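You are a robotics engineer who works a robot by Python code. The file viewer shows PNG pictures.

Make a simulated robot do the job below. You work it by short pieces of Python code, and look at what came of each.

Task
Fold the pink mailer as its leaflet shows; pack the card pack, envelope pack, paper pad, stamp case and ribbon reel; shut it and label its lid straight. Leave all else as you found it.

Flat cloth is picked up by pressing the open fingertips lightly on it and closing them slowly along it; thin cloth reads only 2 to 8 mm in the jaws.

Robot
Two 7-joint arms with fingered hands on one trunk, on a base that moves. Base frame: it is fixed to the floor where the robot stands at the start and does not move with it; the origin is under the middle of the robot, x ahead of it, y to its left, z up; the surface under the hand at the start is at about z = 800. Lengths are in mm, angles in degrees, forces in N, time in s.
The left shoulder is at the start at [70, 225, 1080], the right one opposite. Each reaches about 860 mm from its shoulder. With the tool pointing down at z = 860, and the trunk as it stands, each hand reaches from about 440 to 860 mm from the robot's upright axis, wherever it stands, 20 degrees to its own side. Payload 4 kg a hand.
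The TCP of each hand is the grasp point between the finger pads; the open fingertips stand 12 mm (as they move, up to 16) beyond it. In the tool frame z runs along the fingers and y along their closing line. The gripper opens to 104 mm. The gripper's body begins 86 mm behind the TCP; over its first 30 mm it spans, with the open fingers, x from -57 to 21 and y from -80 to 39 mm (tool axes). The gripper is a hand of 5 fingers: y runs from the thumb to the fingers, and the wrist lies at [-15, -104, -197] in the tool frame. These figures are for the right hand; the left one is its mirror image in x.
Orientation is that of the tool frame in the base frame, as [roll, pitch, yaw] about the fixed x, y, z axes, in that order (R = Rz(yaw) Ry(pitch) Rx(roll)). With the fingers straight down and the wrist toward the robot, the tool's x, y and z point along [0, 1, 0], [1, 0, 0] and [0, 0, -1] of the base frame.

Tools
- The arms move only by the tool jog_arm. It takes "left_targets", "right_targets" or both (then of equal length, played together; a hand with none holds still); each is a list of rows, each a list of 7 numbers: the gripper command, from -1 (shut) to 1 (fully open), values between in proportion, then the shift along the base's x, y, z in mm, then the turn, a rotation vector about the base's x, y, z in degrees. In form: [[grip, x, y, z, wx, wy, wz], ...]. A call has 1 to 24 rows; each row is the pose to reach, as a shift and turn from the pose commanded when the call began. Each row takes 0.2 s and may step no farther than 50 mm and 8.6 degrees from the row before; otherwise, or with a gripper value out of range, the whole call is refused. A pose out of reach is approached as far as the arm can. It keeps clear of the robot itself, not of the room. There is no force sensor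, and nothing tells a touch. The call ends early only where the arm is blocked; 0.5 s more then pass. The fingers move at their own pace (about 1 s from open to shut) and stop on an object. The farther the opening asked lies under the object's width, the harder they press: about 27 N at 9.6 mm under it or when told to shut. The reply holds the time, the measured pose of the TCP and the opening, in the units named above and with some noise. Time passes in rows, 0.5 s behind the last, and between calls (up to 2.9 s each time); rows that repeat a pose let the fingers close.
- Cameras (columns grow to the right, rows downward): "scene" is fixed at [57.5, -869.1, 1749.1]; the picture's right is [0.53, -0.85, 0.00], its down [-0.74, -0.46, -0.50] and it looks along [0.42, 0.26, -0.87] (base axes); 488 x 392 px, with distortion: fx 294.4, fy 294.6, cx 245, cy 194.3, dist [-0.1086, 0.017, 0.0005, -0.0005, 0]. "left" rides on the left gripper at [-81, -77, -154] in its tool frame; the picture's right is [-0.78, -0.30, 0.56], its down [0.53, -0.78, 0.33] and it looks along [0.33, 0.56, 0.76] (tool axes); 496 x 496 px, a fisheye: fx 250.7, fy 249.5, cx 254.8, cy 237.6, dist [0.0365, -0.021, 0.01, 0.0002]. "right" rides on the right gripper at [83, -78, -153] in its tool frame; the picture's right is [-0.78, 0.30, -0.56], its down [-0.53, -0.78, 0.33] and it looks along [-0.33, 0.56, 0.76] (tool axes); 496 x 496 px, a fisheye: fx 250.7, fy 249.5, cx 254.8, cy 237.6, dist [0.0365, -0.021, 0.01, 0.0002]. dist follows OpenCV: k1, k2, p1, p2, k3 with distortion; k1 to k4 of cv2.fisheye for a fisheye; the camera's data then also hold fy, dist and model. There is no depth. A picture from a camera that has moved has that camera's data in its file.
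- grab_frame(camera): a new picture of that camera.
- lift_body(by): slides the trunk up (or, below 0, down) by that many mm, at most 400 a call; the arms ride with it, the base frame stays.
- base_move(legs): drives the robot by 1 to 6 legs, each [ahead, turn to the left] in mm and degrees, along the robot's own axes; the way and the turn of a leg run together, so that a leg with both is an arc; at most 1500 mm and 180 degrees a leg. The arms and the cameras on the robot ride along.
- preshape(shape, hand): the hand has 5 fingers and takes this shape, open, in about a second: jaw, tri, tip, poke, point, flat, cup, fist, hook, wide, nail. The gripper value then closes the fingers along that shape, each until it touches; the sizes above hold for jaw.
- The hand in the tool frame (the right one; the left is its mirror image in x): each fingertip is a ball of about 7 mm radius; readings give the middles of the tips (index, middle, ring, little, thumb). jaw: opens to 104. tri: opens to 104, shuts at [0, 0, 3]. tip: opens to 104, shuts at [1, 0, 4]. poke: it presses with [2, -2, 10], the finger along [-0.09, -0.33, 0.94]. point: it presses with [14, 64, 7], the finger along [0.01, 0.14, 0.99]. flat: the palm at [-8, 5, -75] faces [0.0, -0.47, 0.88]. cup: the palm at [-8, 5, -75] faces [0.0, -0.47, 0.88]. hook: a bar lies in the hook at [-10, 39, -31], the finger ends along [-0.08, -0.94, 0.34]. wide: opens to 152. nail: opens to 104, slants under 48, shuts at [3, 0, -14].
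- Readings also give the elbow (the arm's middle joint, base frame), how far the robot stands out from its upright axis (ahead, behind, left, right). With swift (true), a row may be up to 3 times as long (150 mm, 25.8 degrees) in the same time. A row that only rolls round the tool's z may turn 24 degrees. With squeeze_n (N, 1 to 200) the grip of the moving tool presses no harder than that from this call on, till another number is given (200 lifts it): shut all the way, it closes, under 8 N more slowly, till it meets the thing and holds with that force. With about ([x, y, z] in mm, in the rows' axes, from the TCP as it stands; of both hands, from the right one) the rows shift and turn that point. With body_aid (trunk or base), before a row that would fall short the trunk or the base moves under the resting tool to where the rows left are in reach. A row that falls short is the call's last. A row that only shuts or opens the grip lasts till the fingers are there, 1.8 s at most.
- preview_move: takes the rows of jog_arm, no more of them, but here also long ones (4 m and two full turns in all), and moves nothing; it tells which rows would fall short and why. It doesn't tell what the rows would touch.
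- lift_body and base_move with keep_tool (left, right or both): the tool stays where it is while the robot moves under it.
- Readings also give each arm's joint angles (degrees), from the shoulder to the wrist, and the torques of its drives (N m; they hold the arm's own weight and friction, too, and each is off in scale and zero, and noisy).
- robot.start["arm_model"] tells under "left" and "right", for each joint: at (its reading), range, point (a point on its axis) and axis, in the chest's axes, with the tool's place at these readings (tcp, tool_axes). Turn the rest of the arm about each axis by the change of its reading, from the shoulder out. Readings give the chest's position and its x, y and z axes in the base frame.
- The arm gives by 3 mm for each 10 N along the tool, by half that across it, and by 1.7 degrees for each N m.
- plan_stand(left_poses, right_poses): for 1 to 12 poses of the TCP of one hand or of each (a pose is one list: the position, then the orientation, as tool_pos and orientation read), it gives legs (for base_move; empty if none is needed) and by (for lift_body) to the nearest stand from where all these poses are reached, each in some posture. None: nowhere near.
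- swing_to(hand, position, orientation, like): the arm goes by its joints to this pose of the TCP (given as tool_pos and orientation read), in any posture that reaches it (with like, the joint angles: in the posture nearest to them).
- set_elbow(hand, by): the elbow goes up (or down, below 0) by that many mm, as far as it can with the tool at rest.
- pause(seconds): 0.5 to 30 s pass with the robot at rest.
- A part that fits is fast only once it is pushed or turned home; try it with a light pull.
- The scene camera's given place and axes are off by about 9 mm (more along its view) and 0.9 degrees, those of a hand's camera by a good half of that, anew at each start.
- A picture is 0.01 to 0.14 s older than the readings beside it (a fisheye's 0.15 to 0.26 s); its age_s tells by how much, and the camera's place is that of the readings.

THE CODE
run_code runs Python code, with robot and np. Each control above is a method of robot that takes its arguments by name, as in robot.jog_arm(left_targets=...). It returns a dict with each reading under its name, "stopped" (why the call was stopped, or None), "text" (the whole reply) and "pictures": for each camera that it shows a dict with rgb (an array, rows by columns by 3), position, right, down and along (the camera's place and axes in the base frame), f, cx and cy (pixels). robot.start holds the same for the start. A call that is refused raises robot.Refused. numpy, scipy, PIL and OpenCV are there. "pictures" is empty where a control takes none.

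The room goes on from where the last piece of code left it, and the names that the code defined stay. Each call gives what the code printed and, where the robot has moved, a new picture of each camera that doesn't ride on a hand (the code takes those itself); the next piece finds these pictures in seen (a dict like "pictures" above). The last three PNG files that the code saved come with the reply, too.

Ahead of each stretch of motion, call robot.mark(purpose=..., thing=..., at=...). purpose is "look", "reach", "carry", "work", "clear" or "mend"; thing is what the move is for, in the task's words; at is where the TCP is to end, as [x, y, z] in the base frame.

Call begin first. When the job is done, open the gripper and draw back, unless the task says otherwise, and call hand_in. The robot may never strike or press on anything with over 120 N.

Request:
begin()

```text
The code runs in /workdir/runs/start0.
time_s: 0.0
left_tool_pos: [580.3, -27.0, 1037.1]
left_orientation: [180.0, 0.1, 90.0]
left_finger_gap: 103.3
left_shape: jaw
left_fingertips: [[-5.9, 58.4, 2.9], [10.7, 58.9, 4.7], [28.1, 60.4, 0.2], [42.7, 57.3, -18.8], [-0.4, -59.1, 1.5]]
left_joint angles: [78.5, -0.9, -44.9, 86.0, 30.5, -115.2, 51.2]
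left_joint torques: [15.86, -2.02, 4.06, 4.48, -0.71, 0.69, -0.37]
left_elbow: [394.1, 205.6, 1027.7]
right_tool_pos: [379.7, -431.7, 1017.9]
right_orientation: [180.0, 0.1, 90.0]
right_finger_gap: 103.7
right_shape: jaw
right_fingertips: [[5.9, 58.6, 2.8], [-11.2, 59.2, 3.9], [-27.7, 59.6, 0.0], [-43.2, 57.0, -19.0], [0.1, -58.5, 1.8]]
right_joint angles: [36.8, 127.1, -30.6, 125.2, 110.5, -47.0, 16.7]
right_joint torques: [2.5, 9.26, 5.56, -3.76, -0.18, 0.69, -0.04]
right_elbow: [-29.0, -491.9, 1244.8]
trunk travel left (down, up): [-575.0, 365.0]
robot x, y, heading: [-0.8, 0.1, -0.2]
stands out: [657.0, 270.0, 308.0, 568.0]
chest position: [0.4, -0.0, 1080.1]
chest axes: [[1.0, 0.0, -0.0001], [0.0, 1.0, 0.0002], [0.0001, -0.0002, 1.0]]
at 0 s; pictures: scene
```

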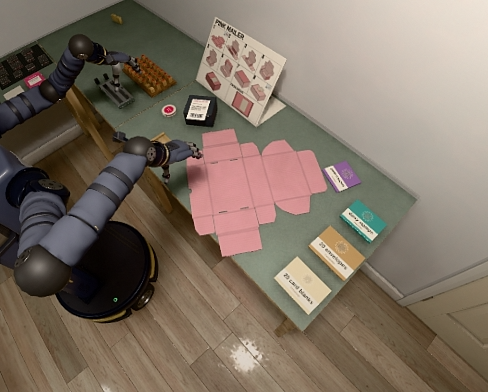

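```python
from PIL import Image
import cv2, json
print(robot.start.keys())
print(robot.start['arm_model'])
def save(p,name,s=2):
    im=Image.fromarray(np.array(p['rgb']).astype(np.uint8))
    im=im.resize((im.width*s,im.height*s),Image.LANCZOS); im.save(name)
pics={}
for c in ['scene','left','right']:
    r=robot.grab_frame(camera=c)
    p=r['pictures'][c]; pics[c]=p
    print({k:v for k,v in p.items() if k!='rgb'})
    save(p,c+'.png',3 if c=='scene' else 2)
```

```text
dict_keys(['stopped', 'text', 'time_s', 'left_tool_pos', 'left_orientation', 'left_finger_gap', 'left_shape', 'left_fingertips', 'left_joint angles', 'left_joint torques', 'left_elbow', 'right_tool_pos', 'right_orientation', 'right_finger_gap', 'right_shape', 'right_fingertips', 'right_joint angles', 'right_joint torques', 'right_elbow', 'trunk travel left (down, up)', 'robot x, y, heading', 'stands out', 'chest position', 'chest axes', 'pictures', 'arm_model'])
{'left': {'at': [78.49, -0.92, -44.9, 86.04, 30.47, -115.17, 51.19], 'range': [[-66.0, 170.0], [-23.0, 147.0], [-147.0, 147.0], [2.0, 144.0], [-164.0, 164.0], [-115.0, 115.0], [-172.0, 172.0]], 'point': [[69.8, 155.2, 0.0], [69.8, 225.2, 0.0], [166.8, 223.6, -19.7], [395.8, 205.8, -51.9], [434.7, 136.5, 10.8], [476.4, -12.1, 154.3], [509.5, -12.1, 110.4]], 'axis': [[0.0, -1.0, 0.0002], [0.1995, 0.0002, 0.9799], [-0.9798, 0.016, 0.1994], [-0.1519, -0.7084, -0.6893], [-0.1976, 0.7051, -0.681], [-0.622, -0.6272, -0.4688], [-0.6017, -0.0003, 0.7987]], 'slides': [False, False, False, False, False, False, False], 'tcp': [580.8, -27.1, -42.9], 'tool_axes': [[-0.0006, 1.0, -0.0001], [1.0, 0.0006, -0.0001], [-0.0001, -0.0001, -1.0]]}, 'right': {'at': [36.78, 127.07, -30.6, 125.22, 110.52, -46.99, 16.65], 'range': [[-66.0, 170.0], [-23.0, 147.0], [-147.0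, 147.0], [2.0, 144.0], [-164.0, 164.0], [-115.0, 115.0], [-172.0, 172.0]], 'point': [[69.8, -154.8, 0.1], [69.8, -224.8, 0.1], [34.1, -303.8, 47.9], [-30.6, -494.2, 163.3], [70.4, -490.0, 161.2], [274.9, -445.8, 135.2], [308.0, -445.8, 91.3]], 'axis': [[0.0, -1.0, 0.0002], [-0.8008, -0.0001, -0.5989], [-0.361, -0.7978, 0.4829], [-0.0036, 0.519, 0.8548], [0.97, 0.2095, -0.1231], [0.2288, -0.9581, 0.1725], [0.6019, -0.0001, -0.7986]], 'slides': [False, False, False, False, False, False, False], 'tcp': [379.4, -430.8, -62.0], 'tool_axes': [[0.0001, 1.0, -0.0001], [1.0, -0.0001, 0.0001], [0.0001, -0.0001, -1.0]]}}
{'position': array([  57.5, -869.1, 1749.1]), 'right': array([ 0.5262, -0.8504,  0.    ]), 'down': array([-0.7379, -0.4566, -0.4971]), 'along': array([ 0.4227,  0.2616, -0.8677]), 'f': 294.4, 'cx': 245.0, 'cy': 194.3, 'fy': 294.6, 'dist': array([-0.1086,  0.017 ,  0.0005, -0.0005,  0.    ]), 'model': 'radial', 'age_s': 0.114}
{'position': array([ 505. , -109.1, 1190.9]), 'right': array([-0.2958, -0.7765, -0.5565]), 'down': array([-0.7784,  0.5335, -0.3308]), 'along': array([ 0.5536,  0.3354, -0.7623]), 'f': 250.7, 'cx': 254.8, 'cy': 237.6, 'fy': 249.5, 'dist': array([ 0.0365, -0.021 ,  0.01  ,  0.0002]), 'model': 'fisheye', 'age_s': 0.2}
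{'position': array([ 300.5, -350.2, 1171.3]), 'right': array([ 0.2965, -0.7769,  0.5554]), 'down': array([-0.7769, -0.5345, -0.3328]), 'along': array([ 0.5554, -0.3328, -0.7621]), 'f': 250.7, 'cx': 254.8, 'cy': 237.6, 'fy': 249.5, 'dist': array([ 0.0365, -0.021 ,  0.01  ,  0.0002]), 'model': 'fisheye', 'age_s': 0.17}
at 0 s; pictures: scene.png, left.png, right.png
```

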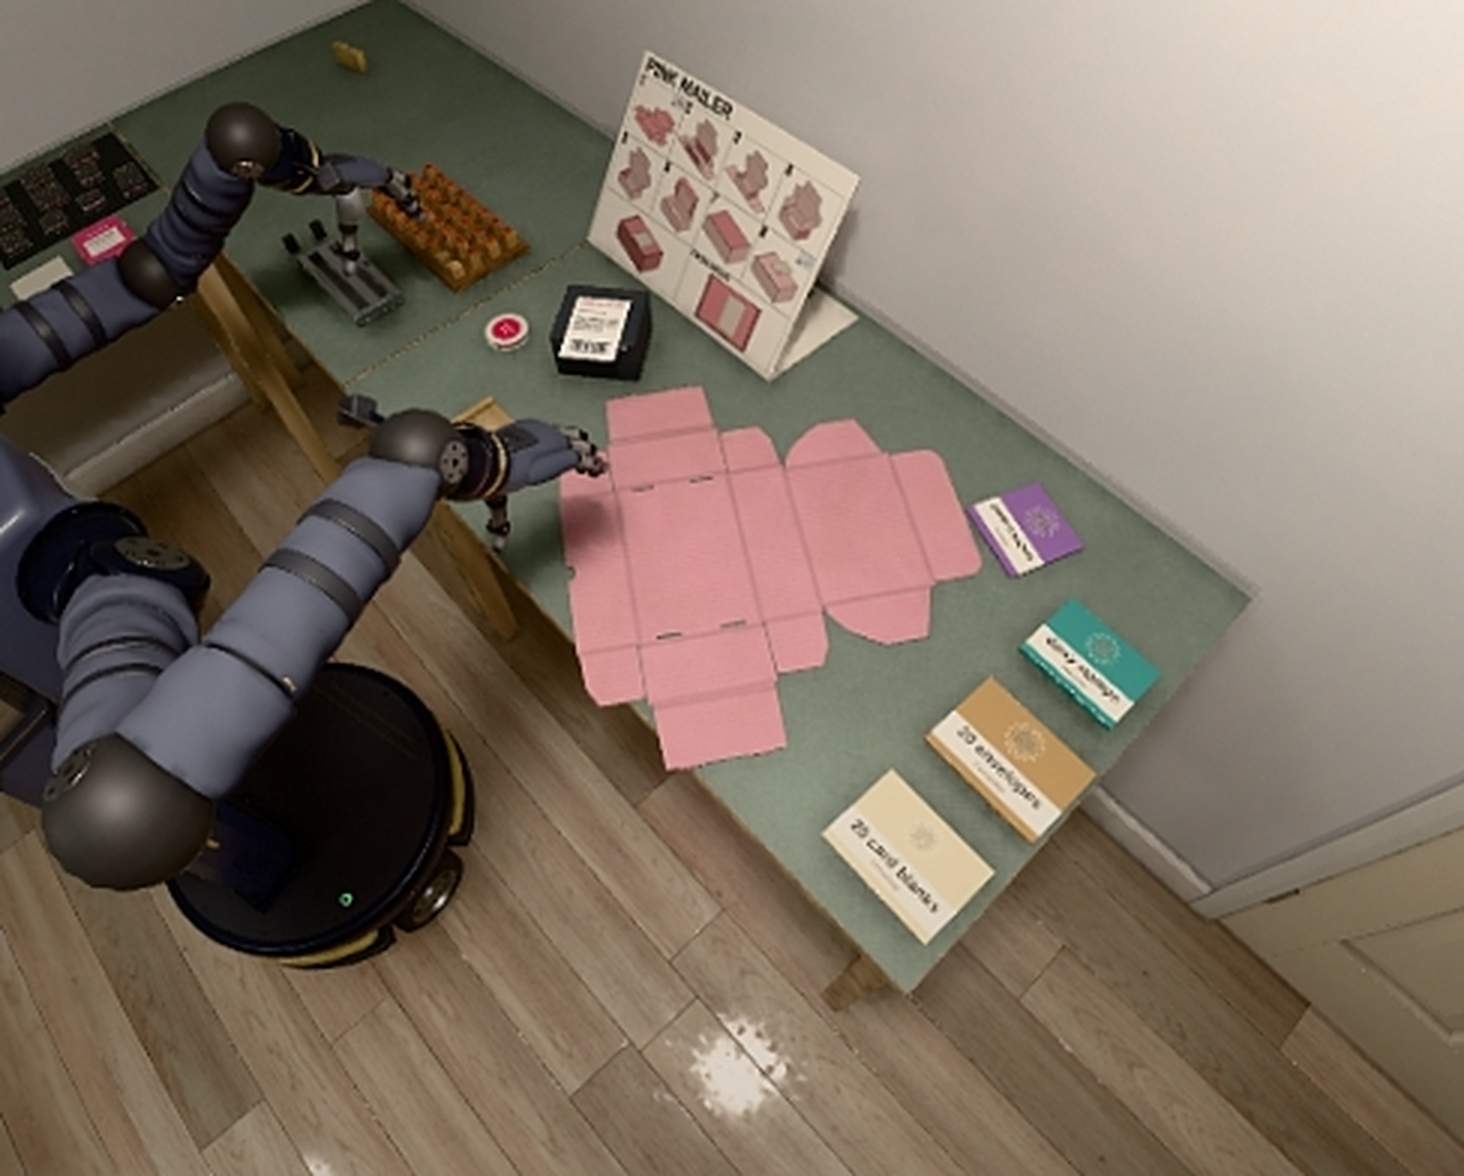

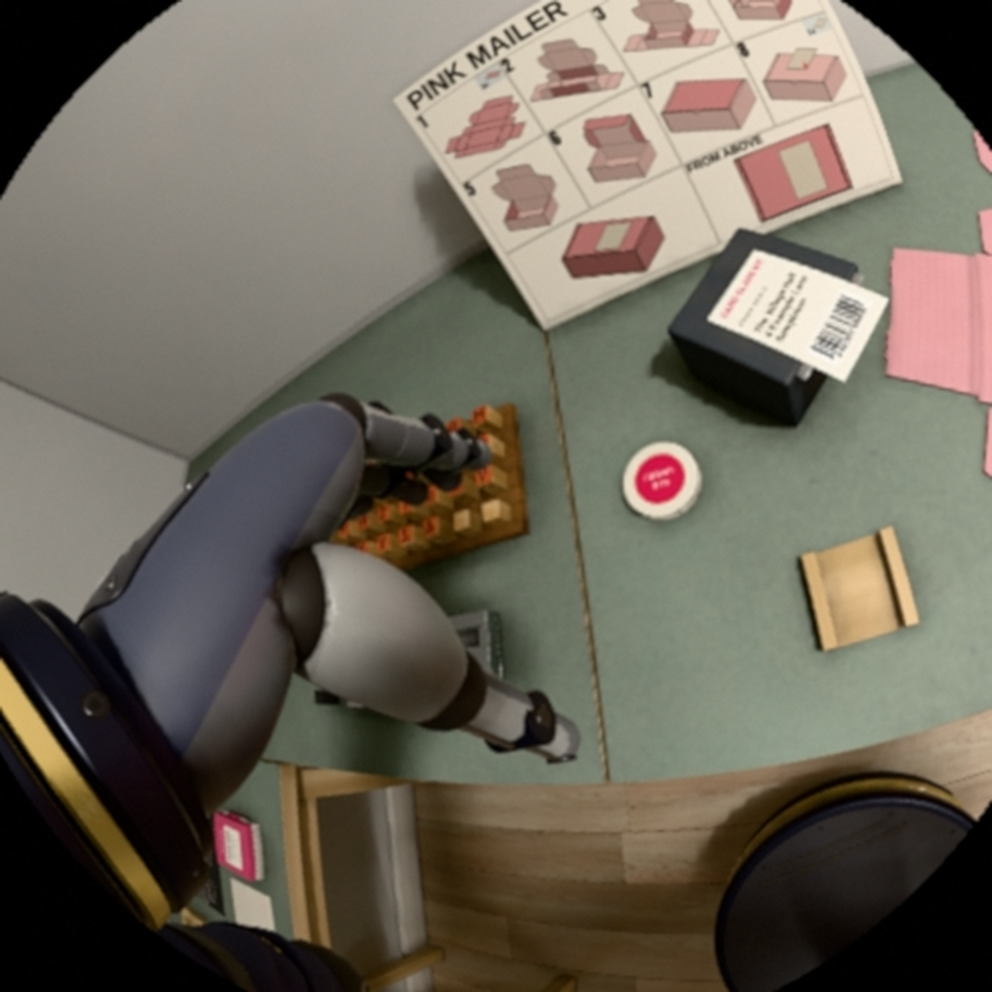

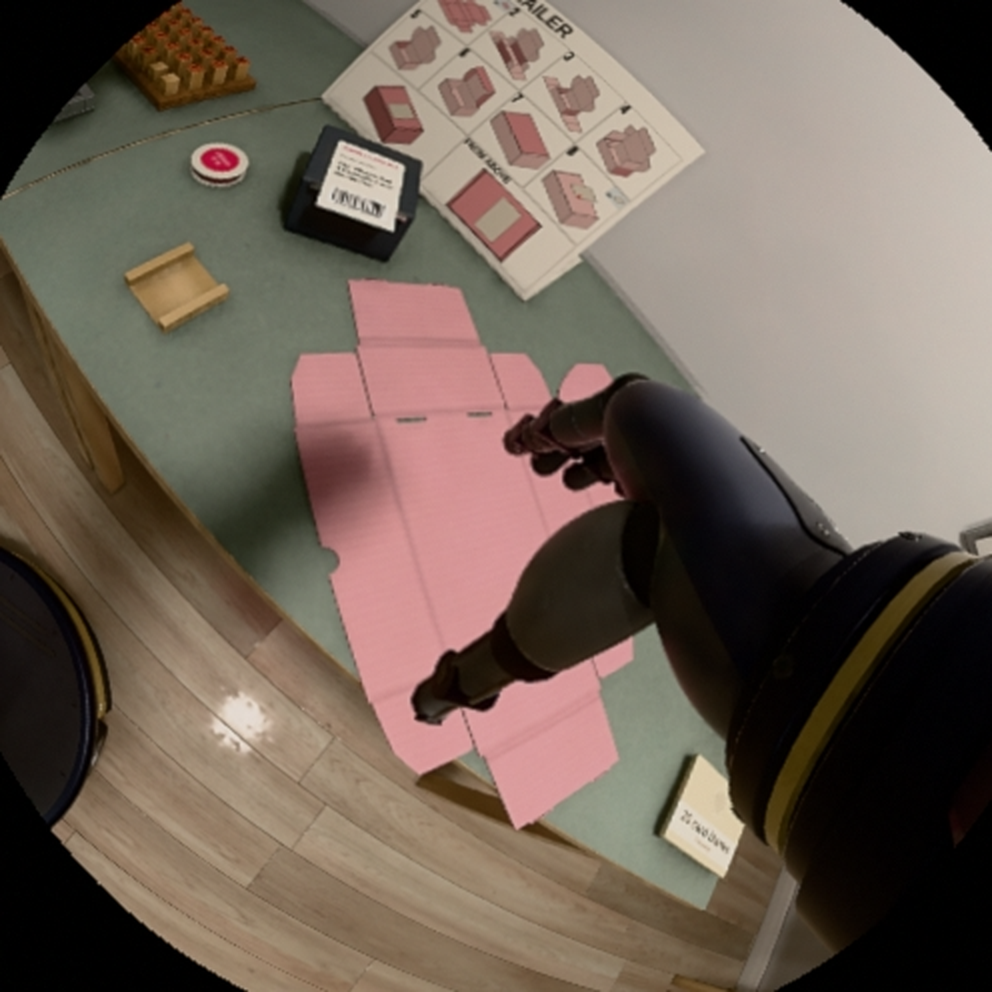

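```python
def avg(c,n=8):
    ims=[]
    for i in range(n):
        p=robot.grab_frame(camera=c)['pictures'][c]; ims.append(np.array(p['rgb']).astype(float))
    p=dict(p); p['rgb']=np.mean(ims,0); return p
def Rcam(p): return np.array([p['right'],p['down'],p['along']],float)
def proj(p,X):
    X=np.asarray(X,float); sh=X.shape[:-1]; X=X.reshape(-1,3)
    c=(X-p['position'])@Rcam(p).T
    d=p['dist']
    if p['model']=='fisheye':
        r=np.hypot(c[:,0],c[:,1]); th=np.arctan2(r,c[:,2])
        td=th*(1+d[0]*th**2+d[1]*th**4+d[2]*th**6+d[3]*th**8)
        s=td/np.maximum(r,1e-9); x=c[:,0]*s; y=c[:,1]*s
    else:
        a=c[:,0]/c[:,2]; b=c[:,1]/c[:,2]; r2=a*a+b*b
        k=1+d[0]*r2+d[1]*r2**2+d[4]*r2**3
        x=a*k+2*d[2]*a*b+d[3]*(r2+2*a*a); y=b*k+d[2]*(r2+2*b*b)+2*d[3]*a*b
    return np.stack([p['f']*x+p['cx'],p['fy']*y+p['cy']],-1).reshape(sh+(2,))
def ray(p,uv):
    uv=np.asarray(uv,float).reshape(-1,2)
    d=p['dist']
    x=(uv[:,0]-p['cx'])/p['f']; y=(uv[:,1]-p['cy'])/p['fy']
    if p['model']=='fisheye':
        td=np.hypot(x,y); th=td.copy()
        for i in range(30):
            th=td/(1+d[0]*th**2+d[1]*th**4+d[2]*th**6+d[3]*th**8)
        s=np.sin(th)/np.maximum(td,1e-9); v=np.stack([x*s,y*s,np.cos(th)],-1)
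    else:
        K=np.array([[p['f'],0,p['cx']],[0,p['fy'],p['cy']],[0,0,1]])
        u=cv2.undistortPoints(uv.reshape(-1,1,2),K,np.array(d)).reshape(-1,2)
        v=np.c_[u,np.ones(len(u))]; v/=np.linalg.norm(v,axis=1)[:,None]
    return v@Rcam(p)
def onz(p,uv,z=800):
    v=ray(p,uv); t=(z-p['position'][2])/v[:,2]
    return p['position']+v*t[:,None]
def tri(obs):
    A=np.zeros((3,3));b=np.zeros(3)
    for p,uv in obs:
        v=ray(p,uv)[0]; M=np.eye(3)-np.outer(v,v); A+=M; b+=M@p['position']
    X=np.linalg.solve(A,b)
    return X,[float(np.linalg.norm(np.cross(X-p['position'],ray(p,uv)[0]))) for p,uv in obs]
def crop(p,box,s,name):
    im=Image.fromarray(np.clip(p['rgb'],0,255).astype(np.uint8)).crop(box)
    im=im.resize((im.width*s,im.height*s),Image.BICUBIC); im.save(name)
P0={c:avg(c) for c in ['scene','left','right']}
crop(P0['left'],(190,0,460,170),6,'a.png')
crop(P0['right'],(150,0,360,160),7,'b.png')
crop(P0['scene'],(180,10,300,135),10,'c.png')
```

```text
at 0 s; pictures: a.png, b.png, c.png
```

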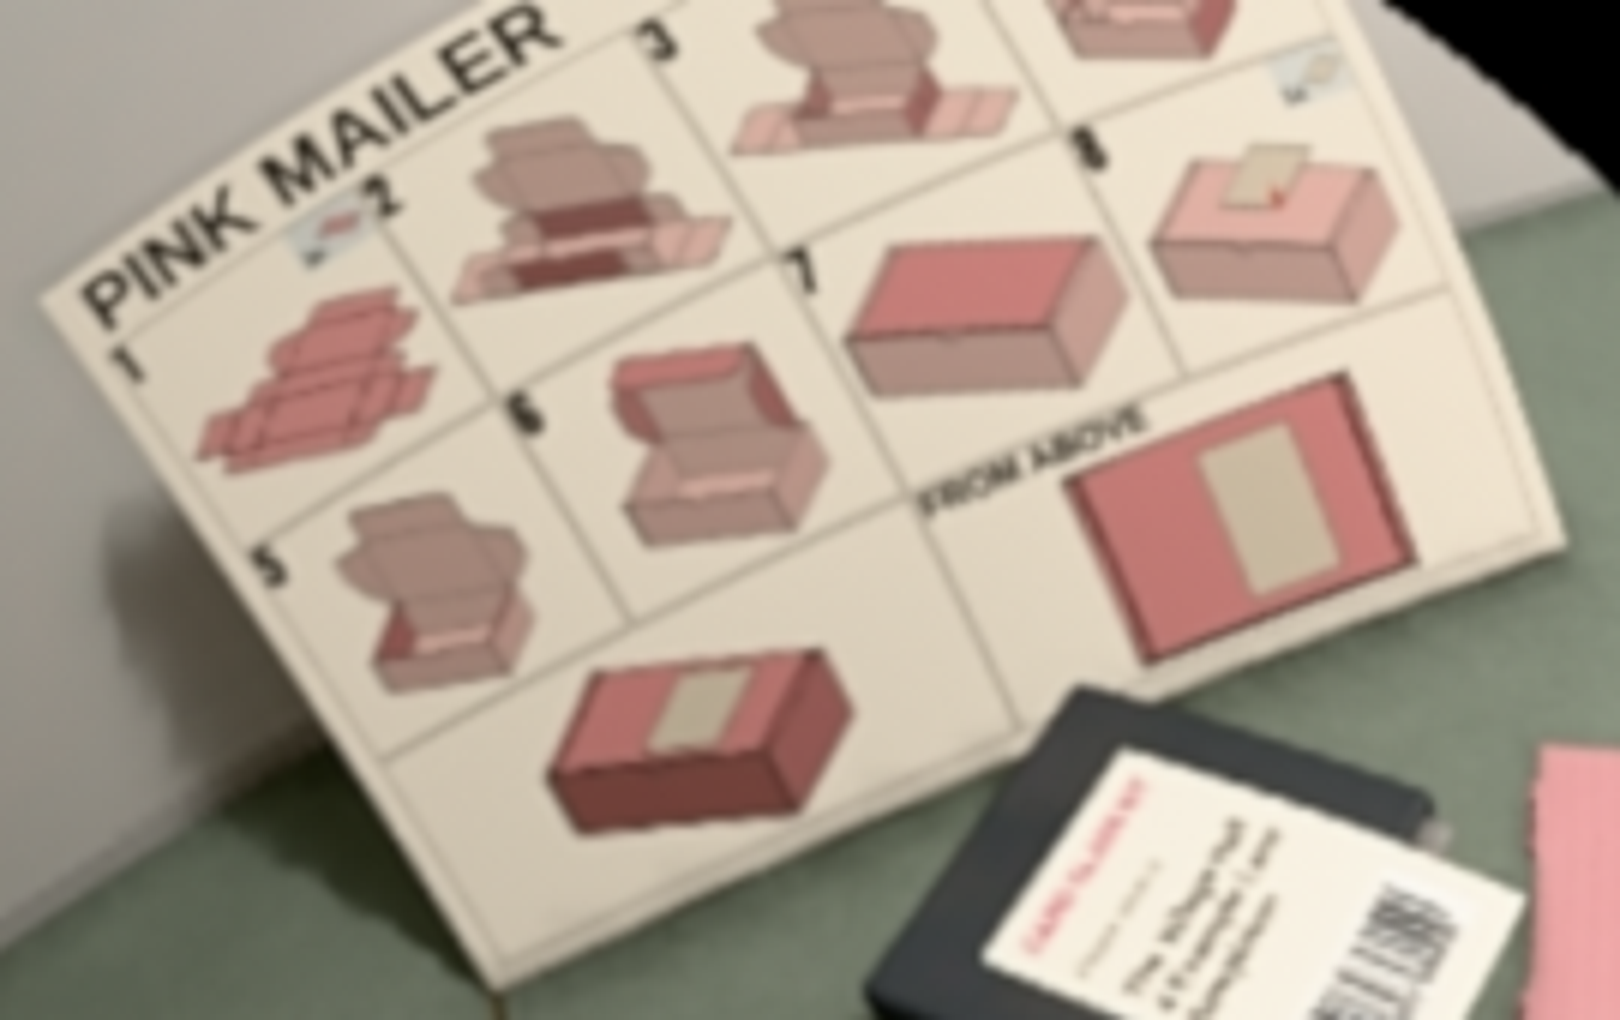

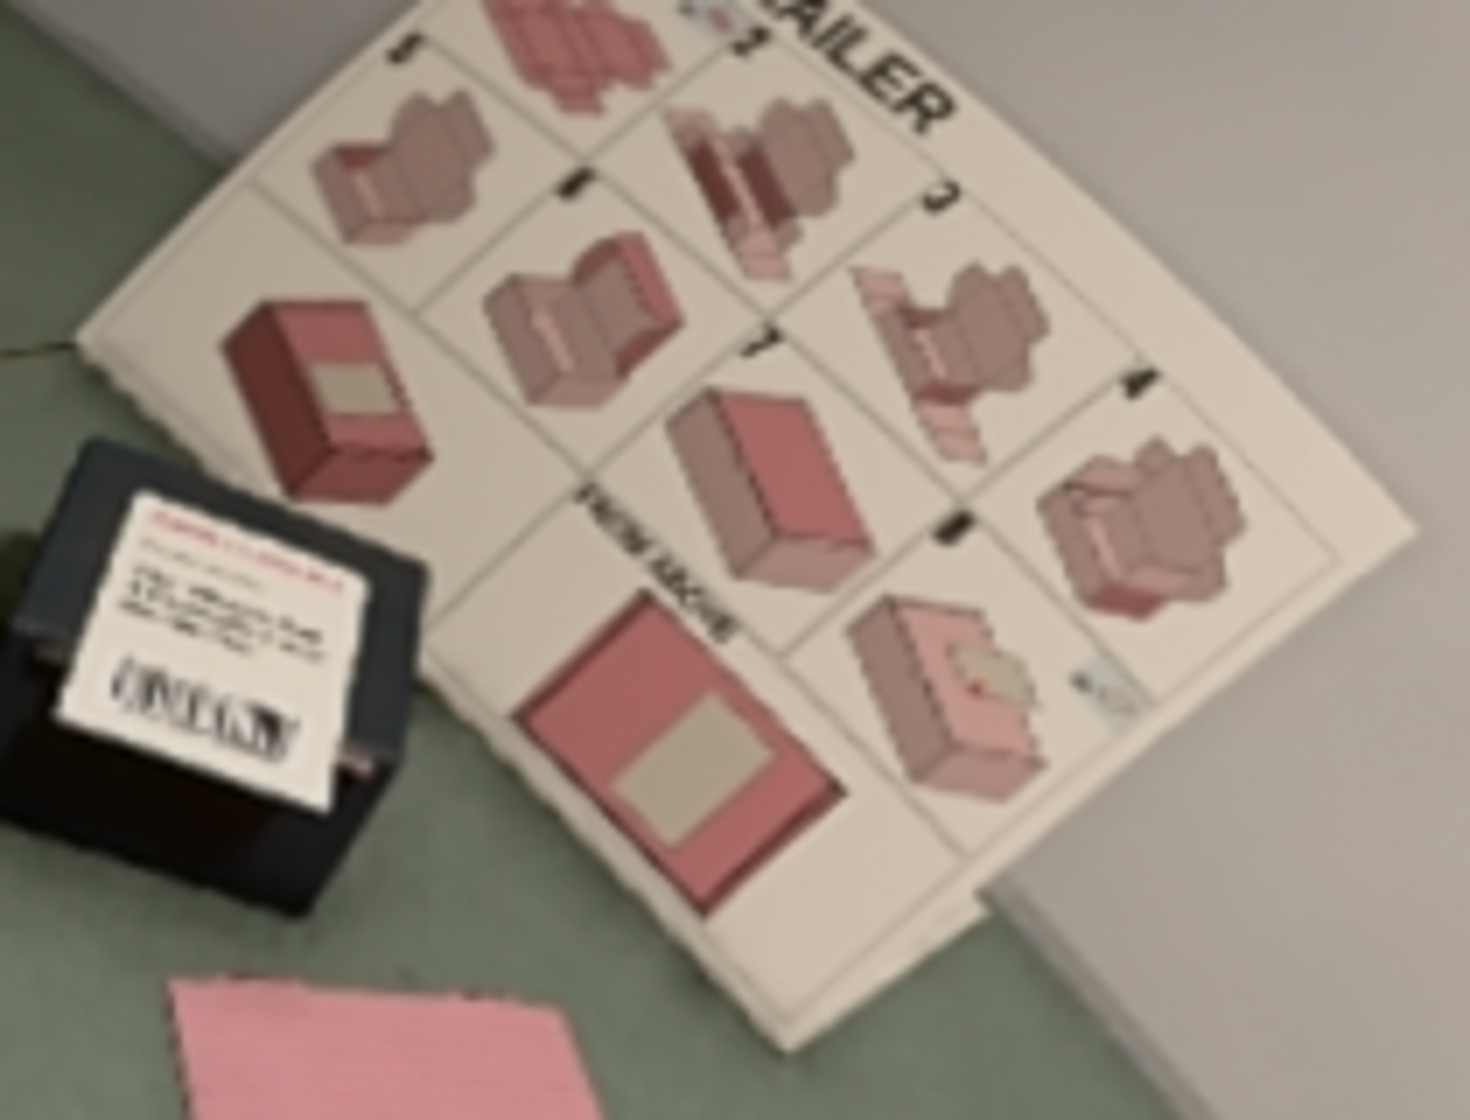

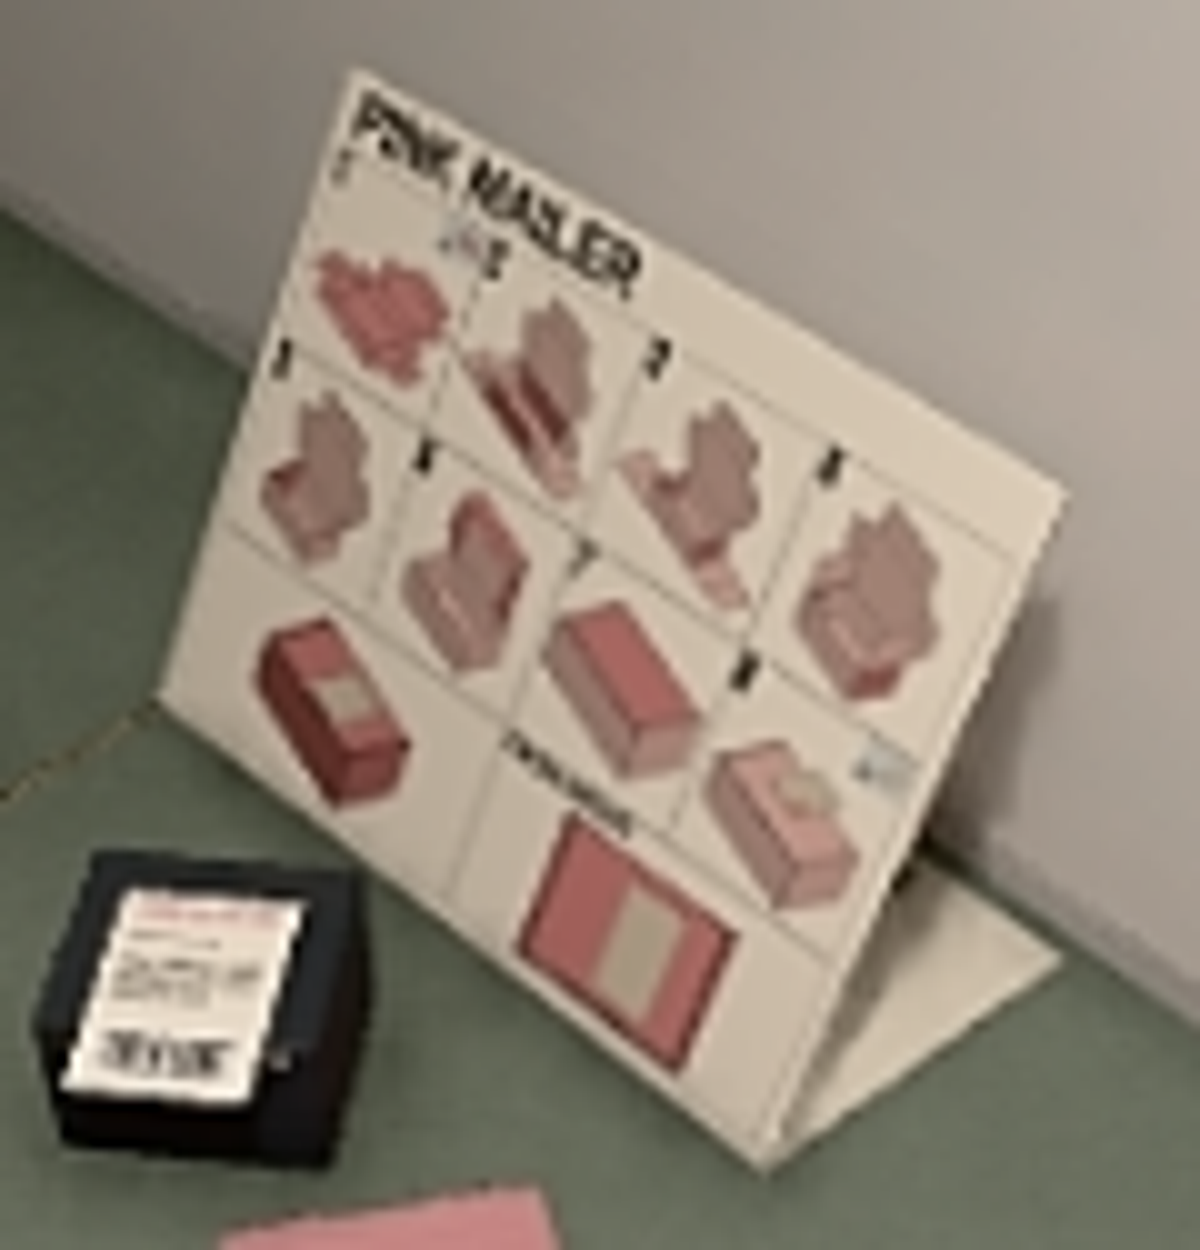

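```python
def warp(p,O,ex,ey,w,h,s):
    # O top-left 3D, ex right, ey down; w,h mm; s px/mm
    xs=(np.arange(int(w*s))+.5)/s; ys=(np.arange(int(h*s))+.5)/s
    X=np.asarray(O,float)+xs[None,:,None]*np.asarray(ex,float)+ys[:,None,None]*np.asarray(ey,float)
    uv=proj(p,X).astype(np.float32)
    return cv2.remap(np.array(p['rgb']).astype(np.float32),uv[...,0],uv[...,1],cv2.INTER_CUBIC)
def wr(a,name): Image.fromarray(np.clip(a,0,255).astype(np.uint8)).save(name)
def ortho(p,x0,x1,y0,y1,z=800,s=1.5,grid=50,name=None):
    # up = +x, left=+y
    a=warp(p,[x1,y1,z],[0,-1,0],[-1,0,0],y1-y0,x1-x0,s)
    a=np.ascontiguousarray(np.clip(a,0,255).astype(np.uint8))
    if grid:
        for x in np.arange(np.ceil(x0/grid)*grid,x1,grid):
            for y in np.arange(np.ceil(y0/grid)*grid,y1,grid):
                cv2.drawMarker(a,(int((y1-y)*s),int((x1-x)*s)),(0,0,255),cv2.MARKER_CROSS,6,1)
            cv2.putText(a,str(int(x)),(2,int((x1-x)*s)),0,0.45,(255,255,0),1)
        for y in np.arange(np.ceil(y0/grid)*grid,y1,grid):
            cv2.putText(a,str(int(y)),(int((y1-y)*s)-15,12),0,0.45,(255,255,0),1)
    if name: wr(a,name)
    return a
S,L,Rr=P0['scene'],P0['left'],P0['right']
TL=tri([(S,(215.3,16.6)),(L,(196.5,49.3))]); print(TL)
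BL=tri([(S,(195.6,79.8)),(L,(272.7,164.5)),(Rr,(160.8,48.8))]); print(BL)
BR=tri([(S,(256.2,126.8)),(L,(450.5,90.8)),(Rr,(262.3,150))]); print(BR)
TR=tri([(S,(286.3,59)),(Rr,(352.3,75.3))]); print(TR)
ex=(BR[0]-BL[0]); w=np.linalg.norm(ex); ex/=w; ey=(BL[0]-TL[0]+BR[0]-TR[0])/2; h=np.linalg.norm(ey); ey/=h
print(w,h)
a=warp(L,TL[0]-10*ex-10*ey,ex,ey,w+20,h+20,3); b=warp(Rr,TL[0]-10*ex-10*ey,ex,ey,w+20,h+20,3)
wr(np.vstack([a,b]),'a.png')
ortho(S,250,1100,-1200,100,name='b.png',s=1.3)
ortho(Rr,250,1100,-1200,100,name='c.png',s=1.3)
```

```text
(array([1079.41941594,  -84.66291187, 1068.59346629]), [0.6240682147142567, 0.625243308140328])
(array([941.02601422, -39.69203798, 792.2227061 ]), [8.29597529251841, 2.798687263220468, 6.130657736086835])
(array([ 815.12420093, -451.7316762 ,  803.36046701]), [9.454139622997738, 5.03445663902233, 9.358415648465924])
(array([ 976.22785524, -488.15148959, 1055.74679018]), [6.74783378642976, 6.7475842045731])
430.9895355754794 306.5562687939436
at 0 s; pictures: a.png, b.png, c.png
```

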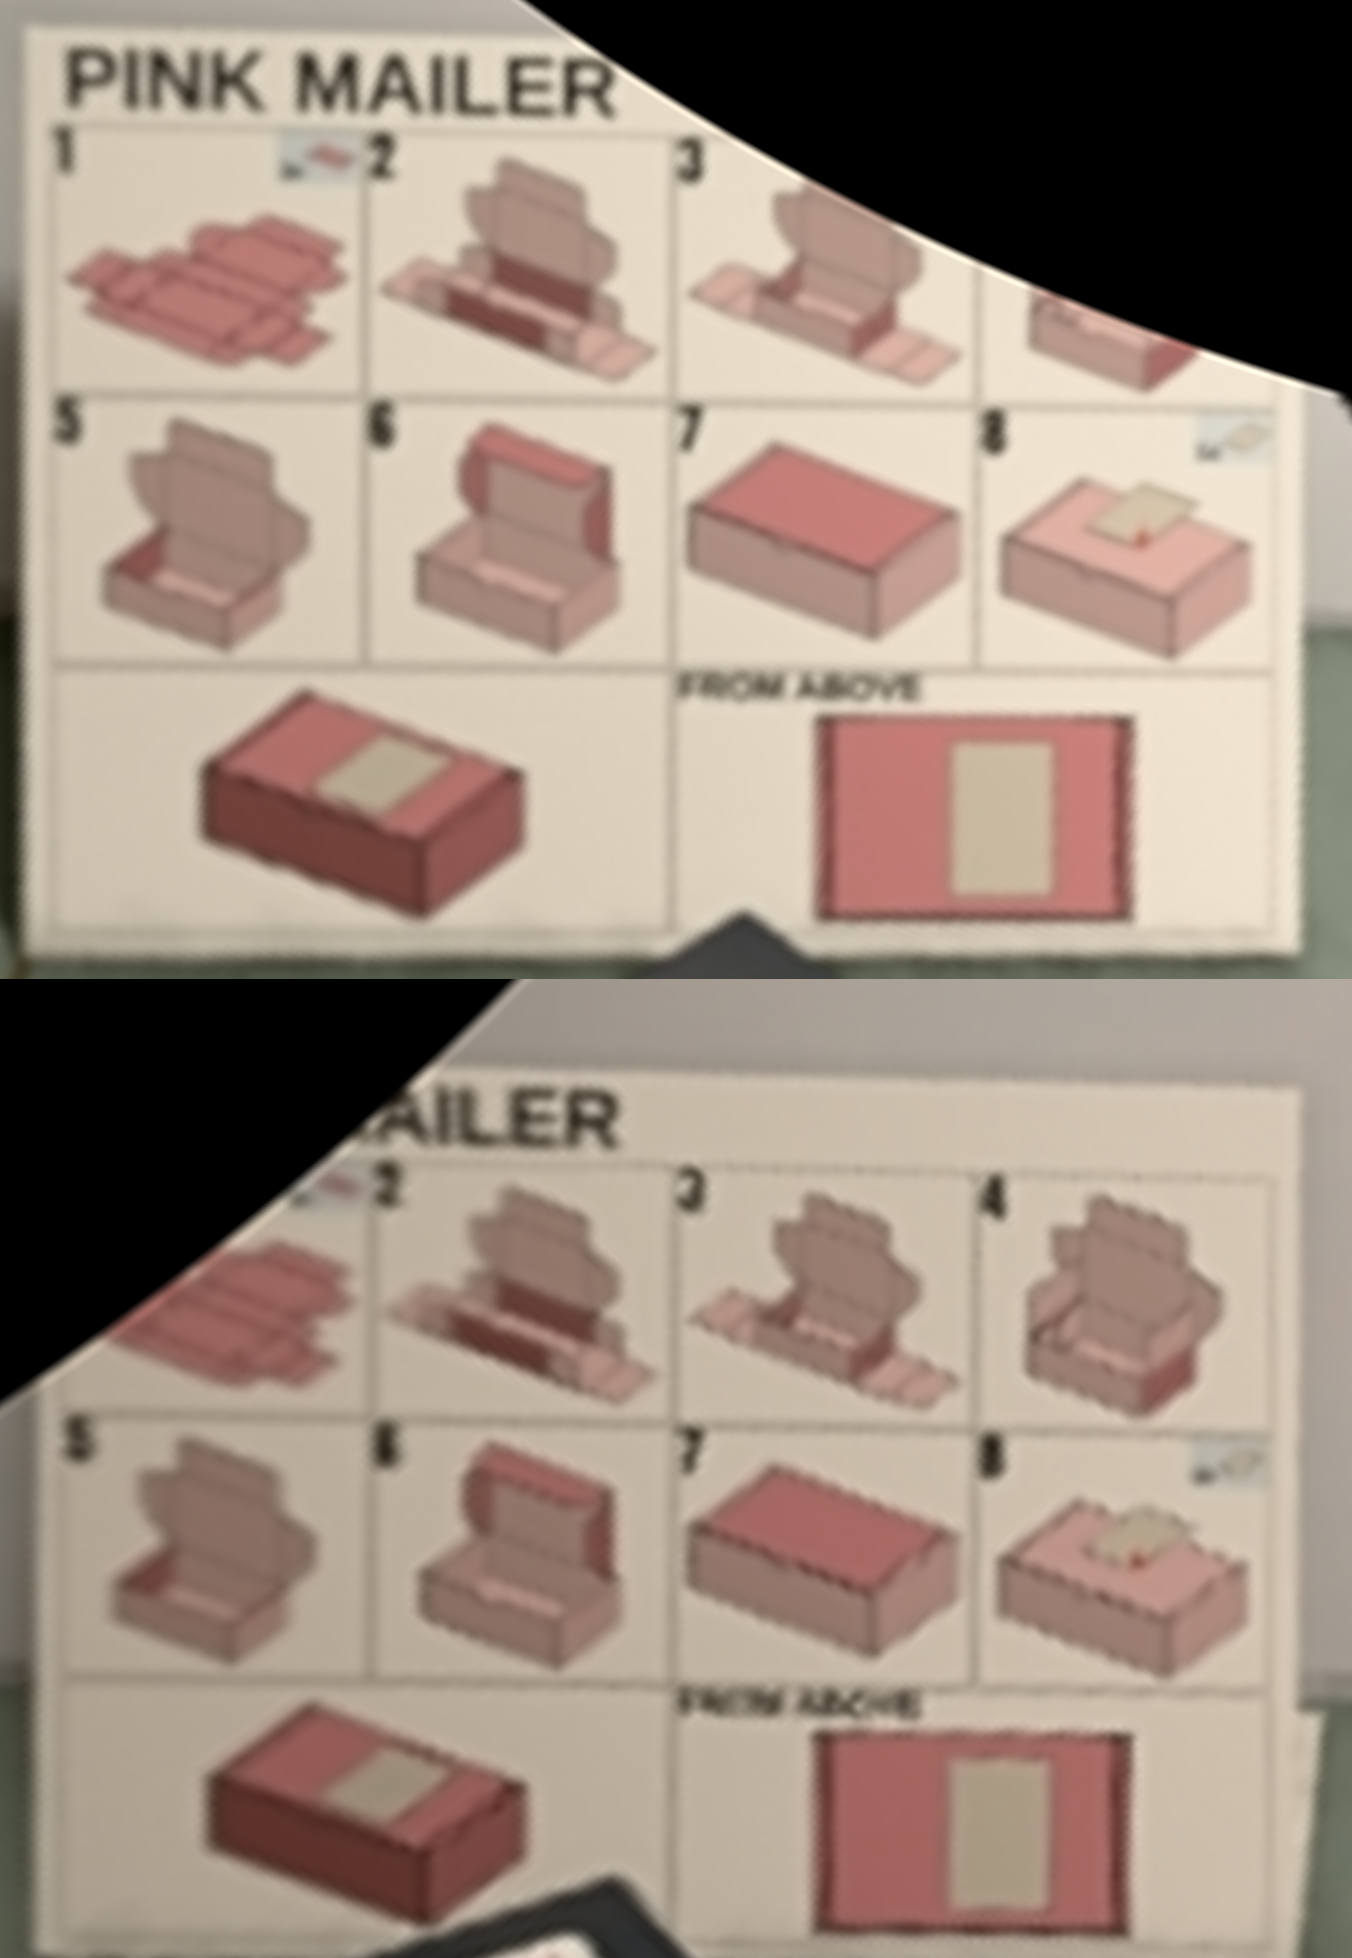

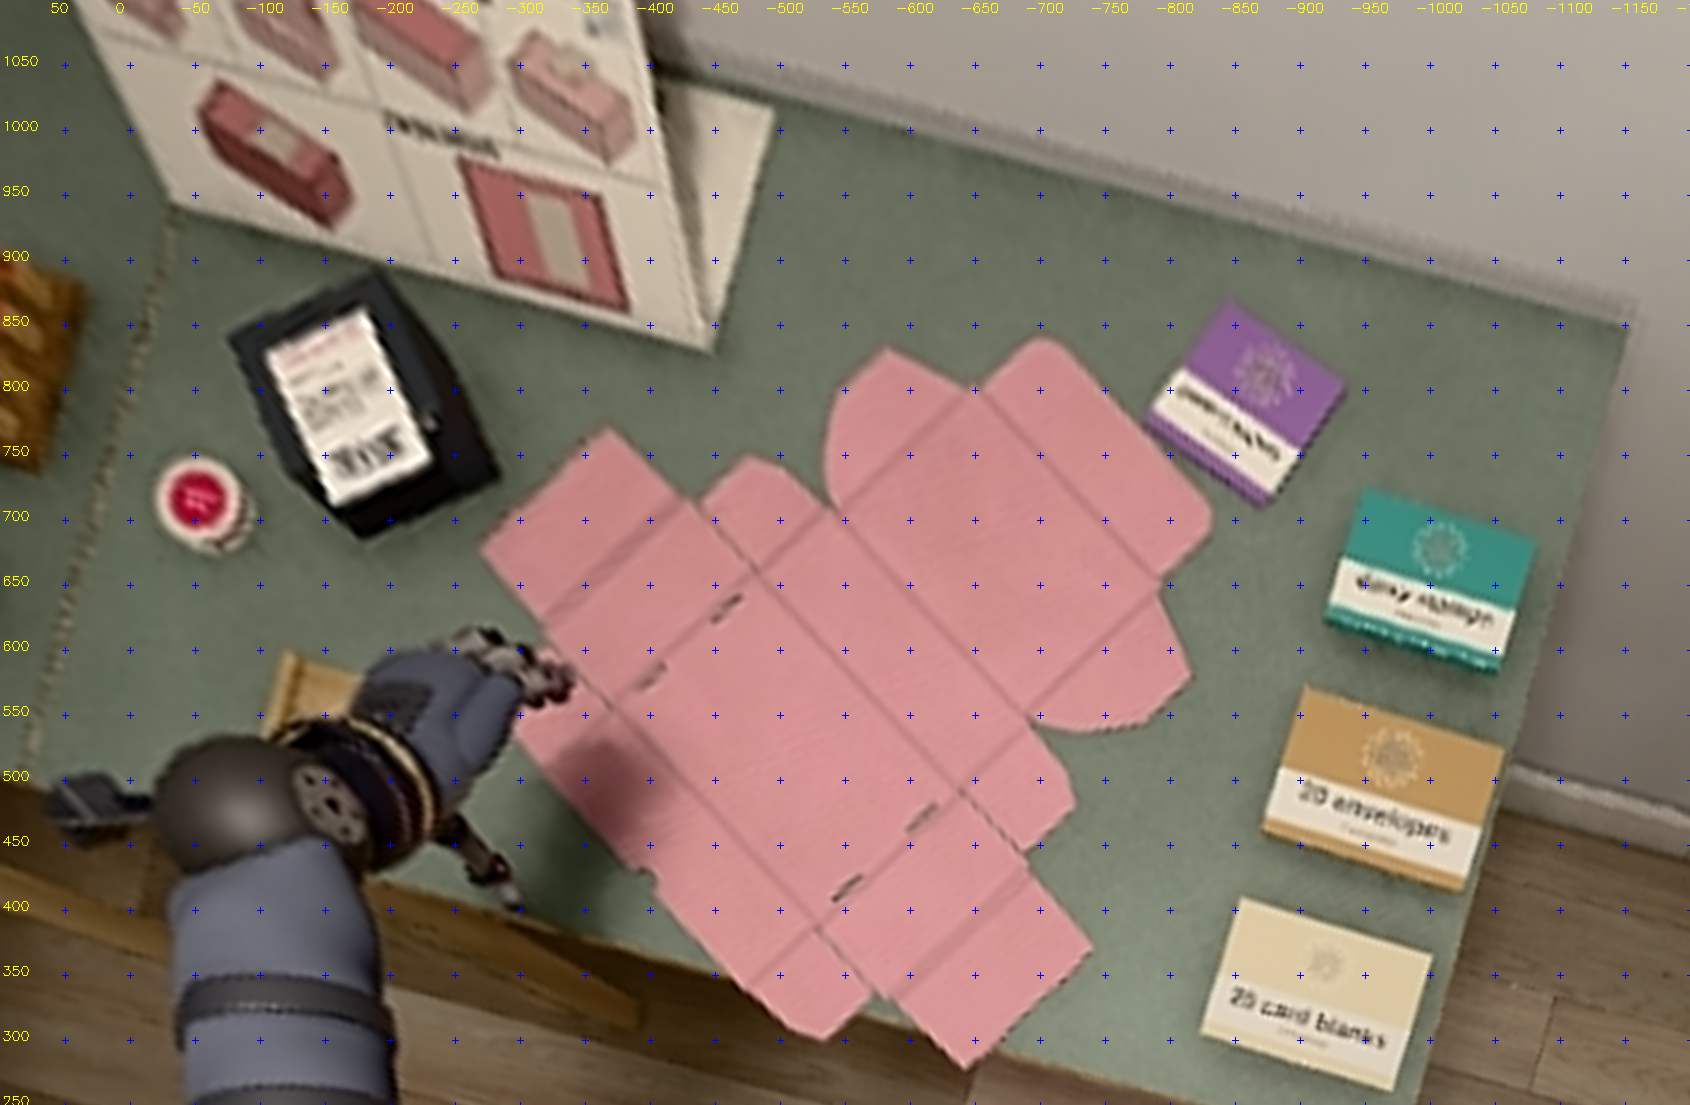

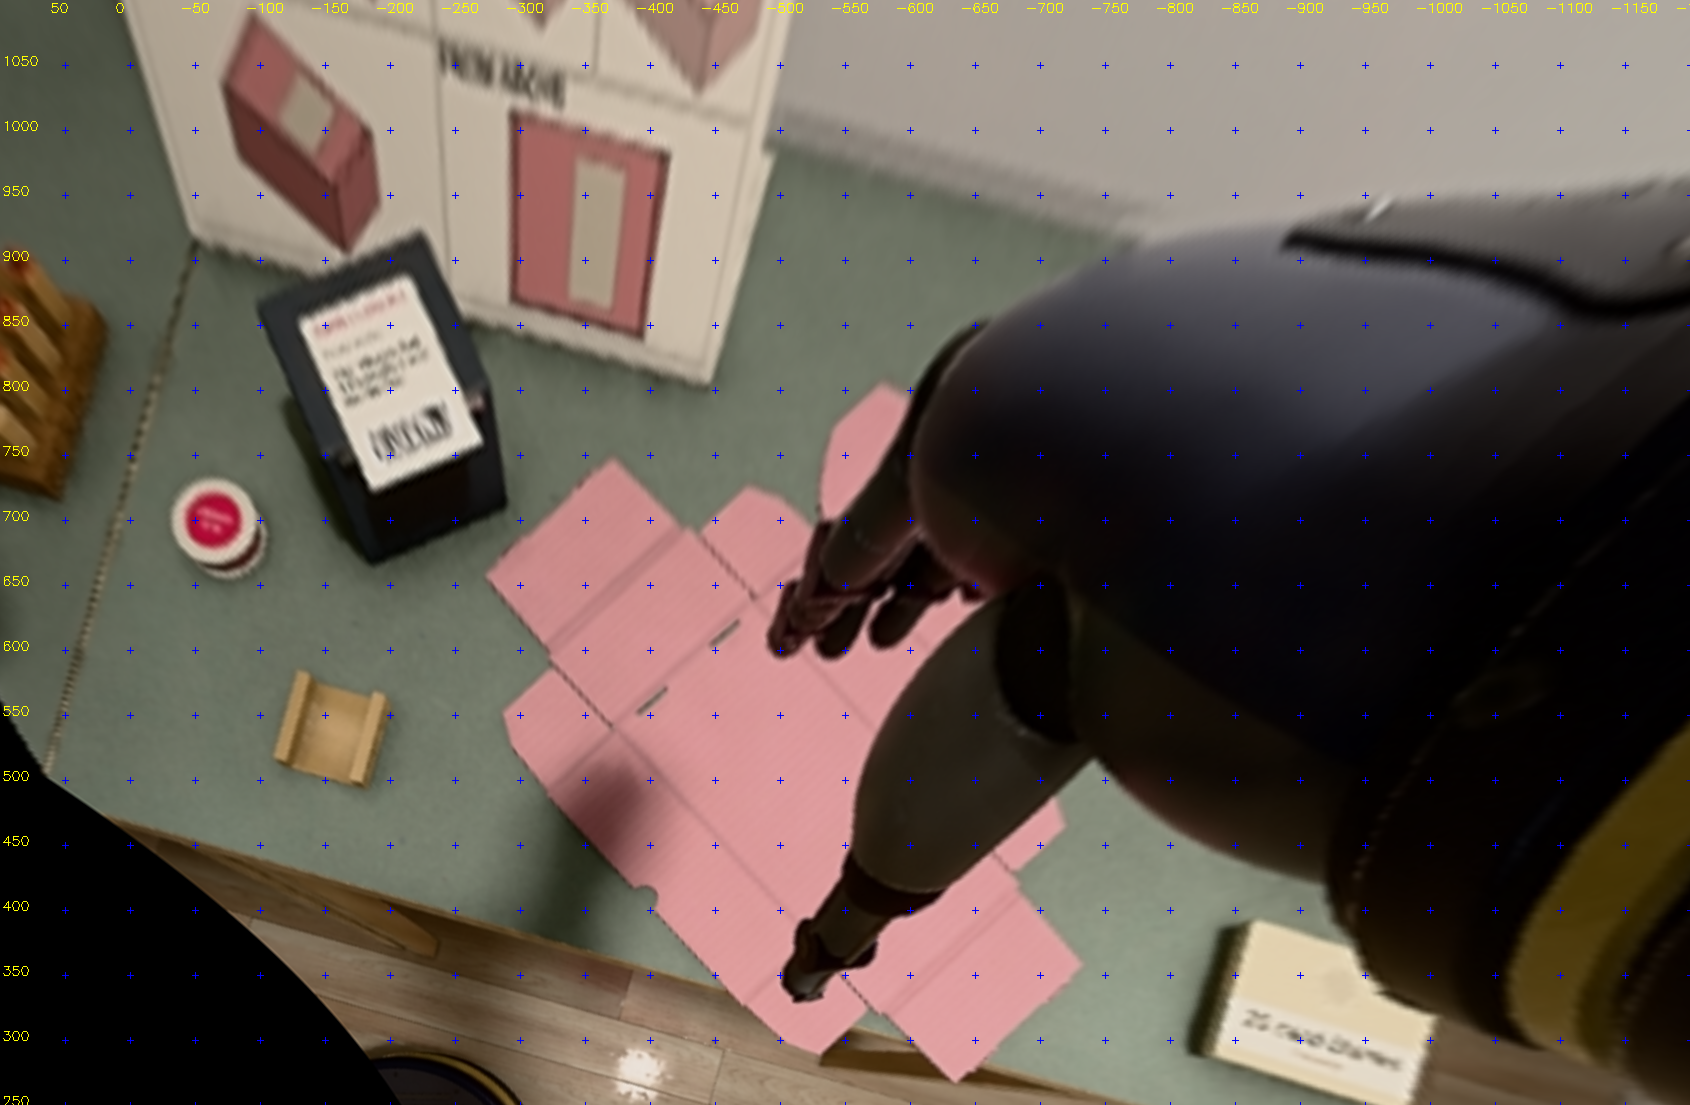

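```python
def frame(x,y,hd):
    v=np.array([np.cos(np.radians(hd)),np.sin(np.radians(hd)),0]); u=np.array([v[1],-v[0],0])
    return np.array([x,y,0.]),u,v
def orthoF(p,F,u0,u1,v0,v1,z=800,s=2.5,grid=50,name=None):
    O,u,v=F
    a=warp(p,O+u*u0+v*v1+[0,0,z],u,-v,u1-u0,v1-v0,s)
    a=np.ascontiguousarray(np.clip(a,0,255).astype(np.uint8))
    if grid:
        for y in np.arange(np.ceil(v0/grid)*grid,v1,grid):
            for x in np.arange(np.ceil(u0/grid)*grid,u1,grid):
                cv2.drawMarker(a,(int((x-u0)*s),int((v1-y)*s)),(0,0,255),cv2.MARKER_CROSS,6,1)
            cv2.putText(a,str(int(y)),(2,int((v1-y)*s)),0,0.45,(255,255,0),1)
        for x in np.arange(np.ceil(u0/grid)*grid,u1,grid):
            cv2.putText(a,str(int(x)),(int((x-u0)*s)-15,12),0,0.45,(255,255,0),1)
    if name: wr(a,name)
    return a
S=avg('scene',16);L=avg('left',12);Rr=avg('right',12)
orthoF(S,frame(523,-506,-48),-300,300,-180,400,name='a.png')
orthoF(Rr,frame(506,-504,-48),-300,300,-180,400,name='b.png')
def cr(p,box,s,g=1.0):
    a=np.clip(p['rgb'],0,255); a=255*(a/255)**g
    im=Image.fromarray(a.astype(np.uint8)).crop(box)
    return np.array(im.resize((im.width*s,im.height*s),Image.BICUBIC))
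wr(np.vstack([np.hstack([cr(L,(220,325,300,395),10,.7),cr(L,(175,190,255,260),10,.7)]),np.hstack([cr(Rr,(195,305,275,375),10,.6),cr(Rr,(240,185,320,255),10,.6)])]),'c.png')
```

```text
at 0 s; pictures: a.png, b.png, c.png
```

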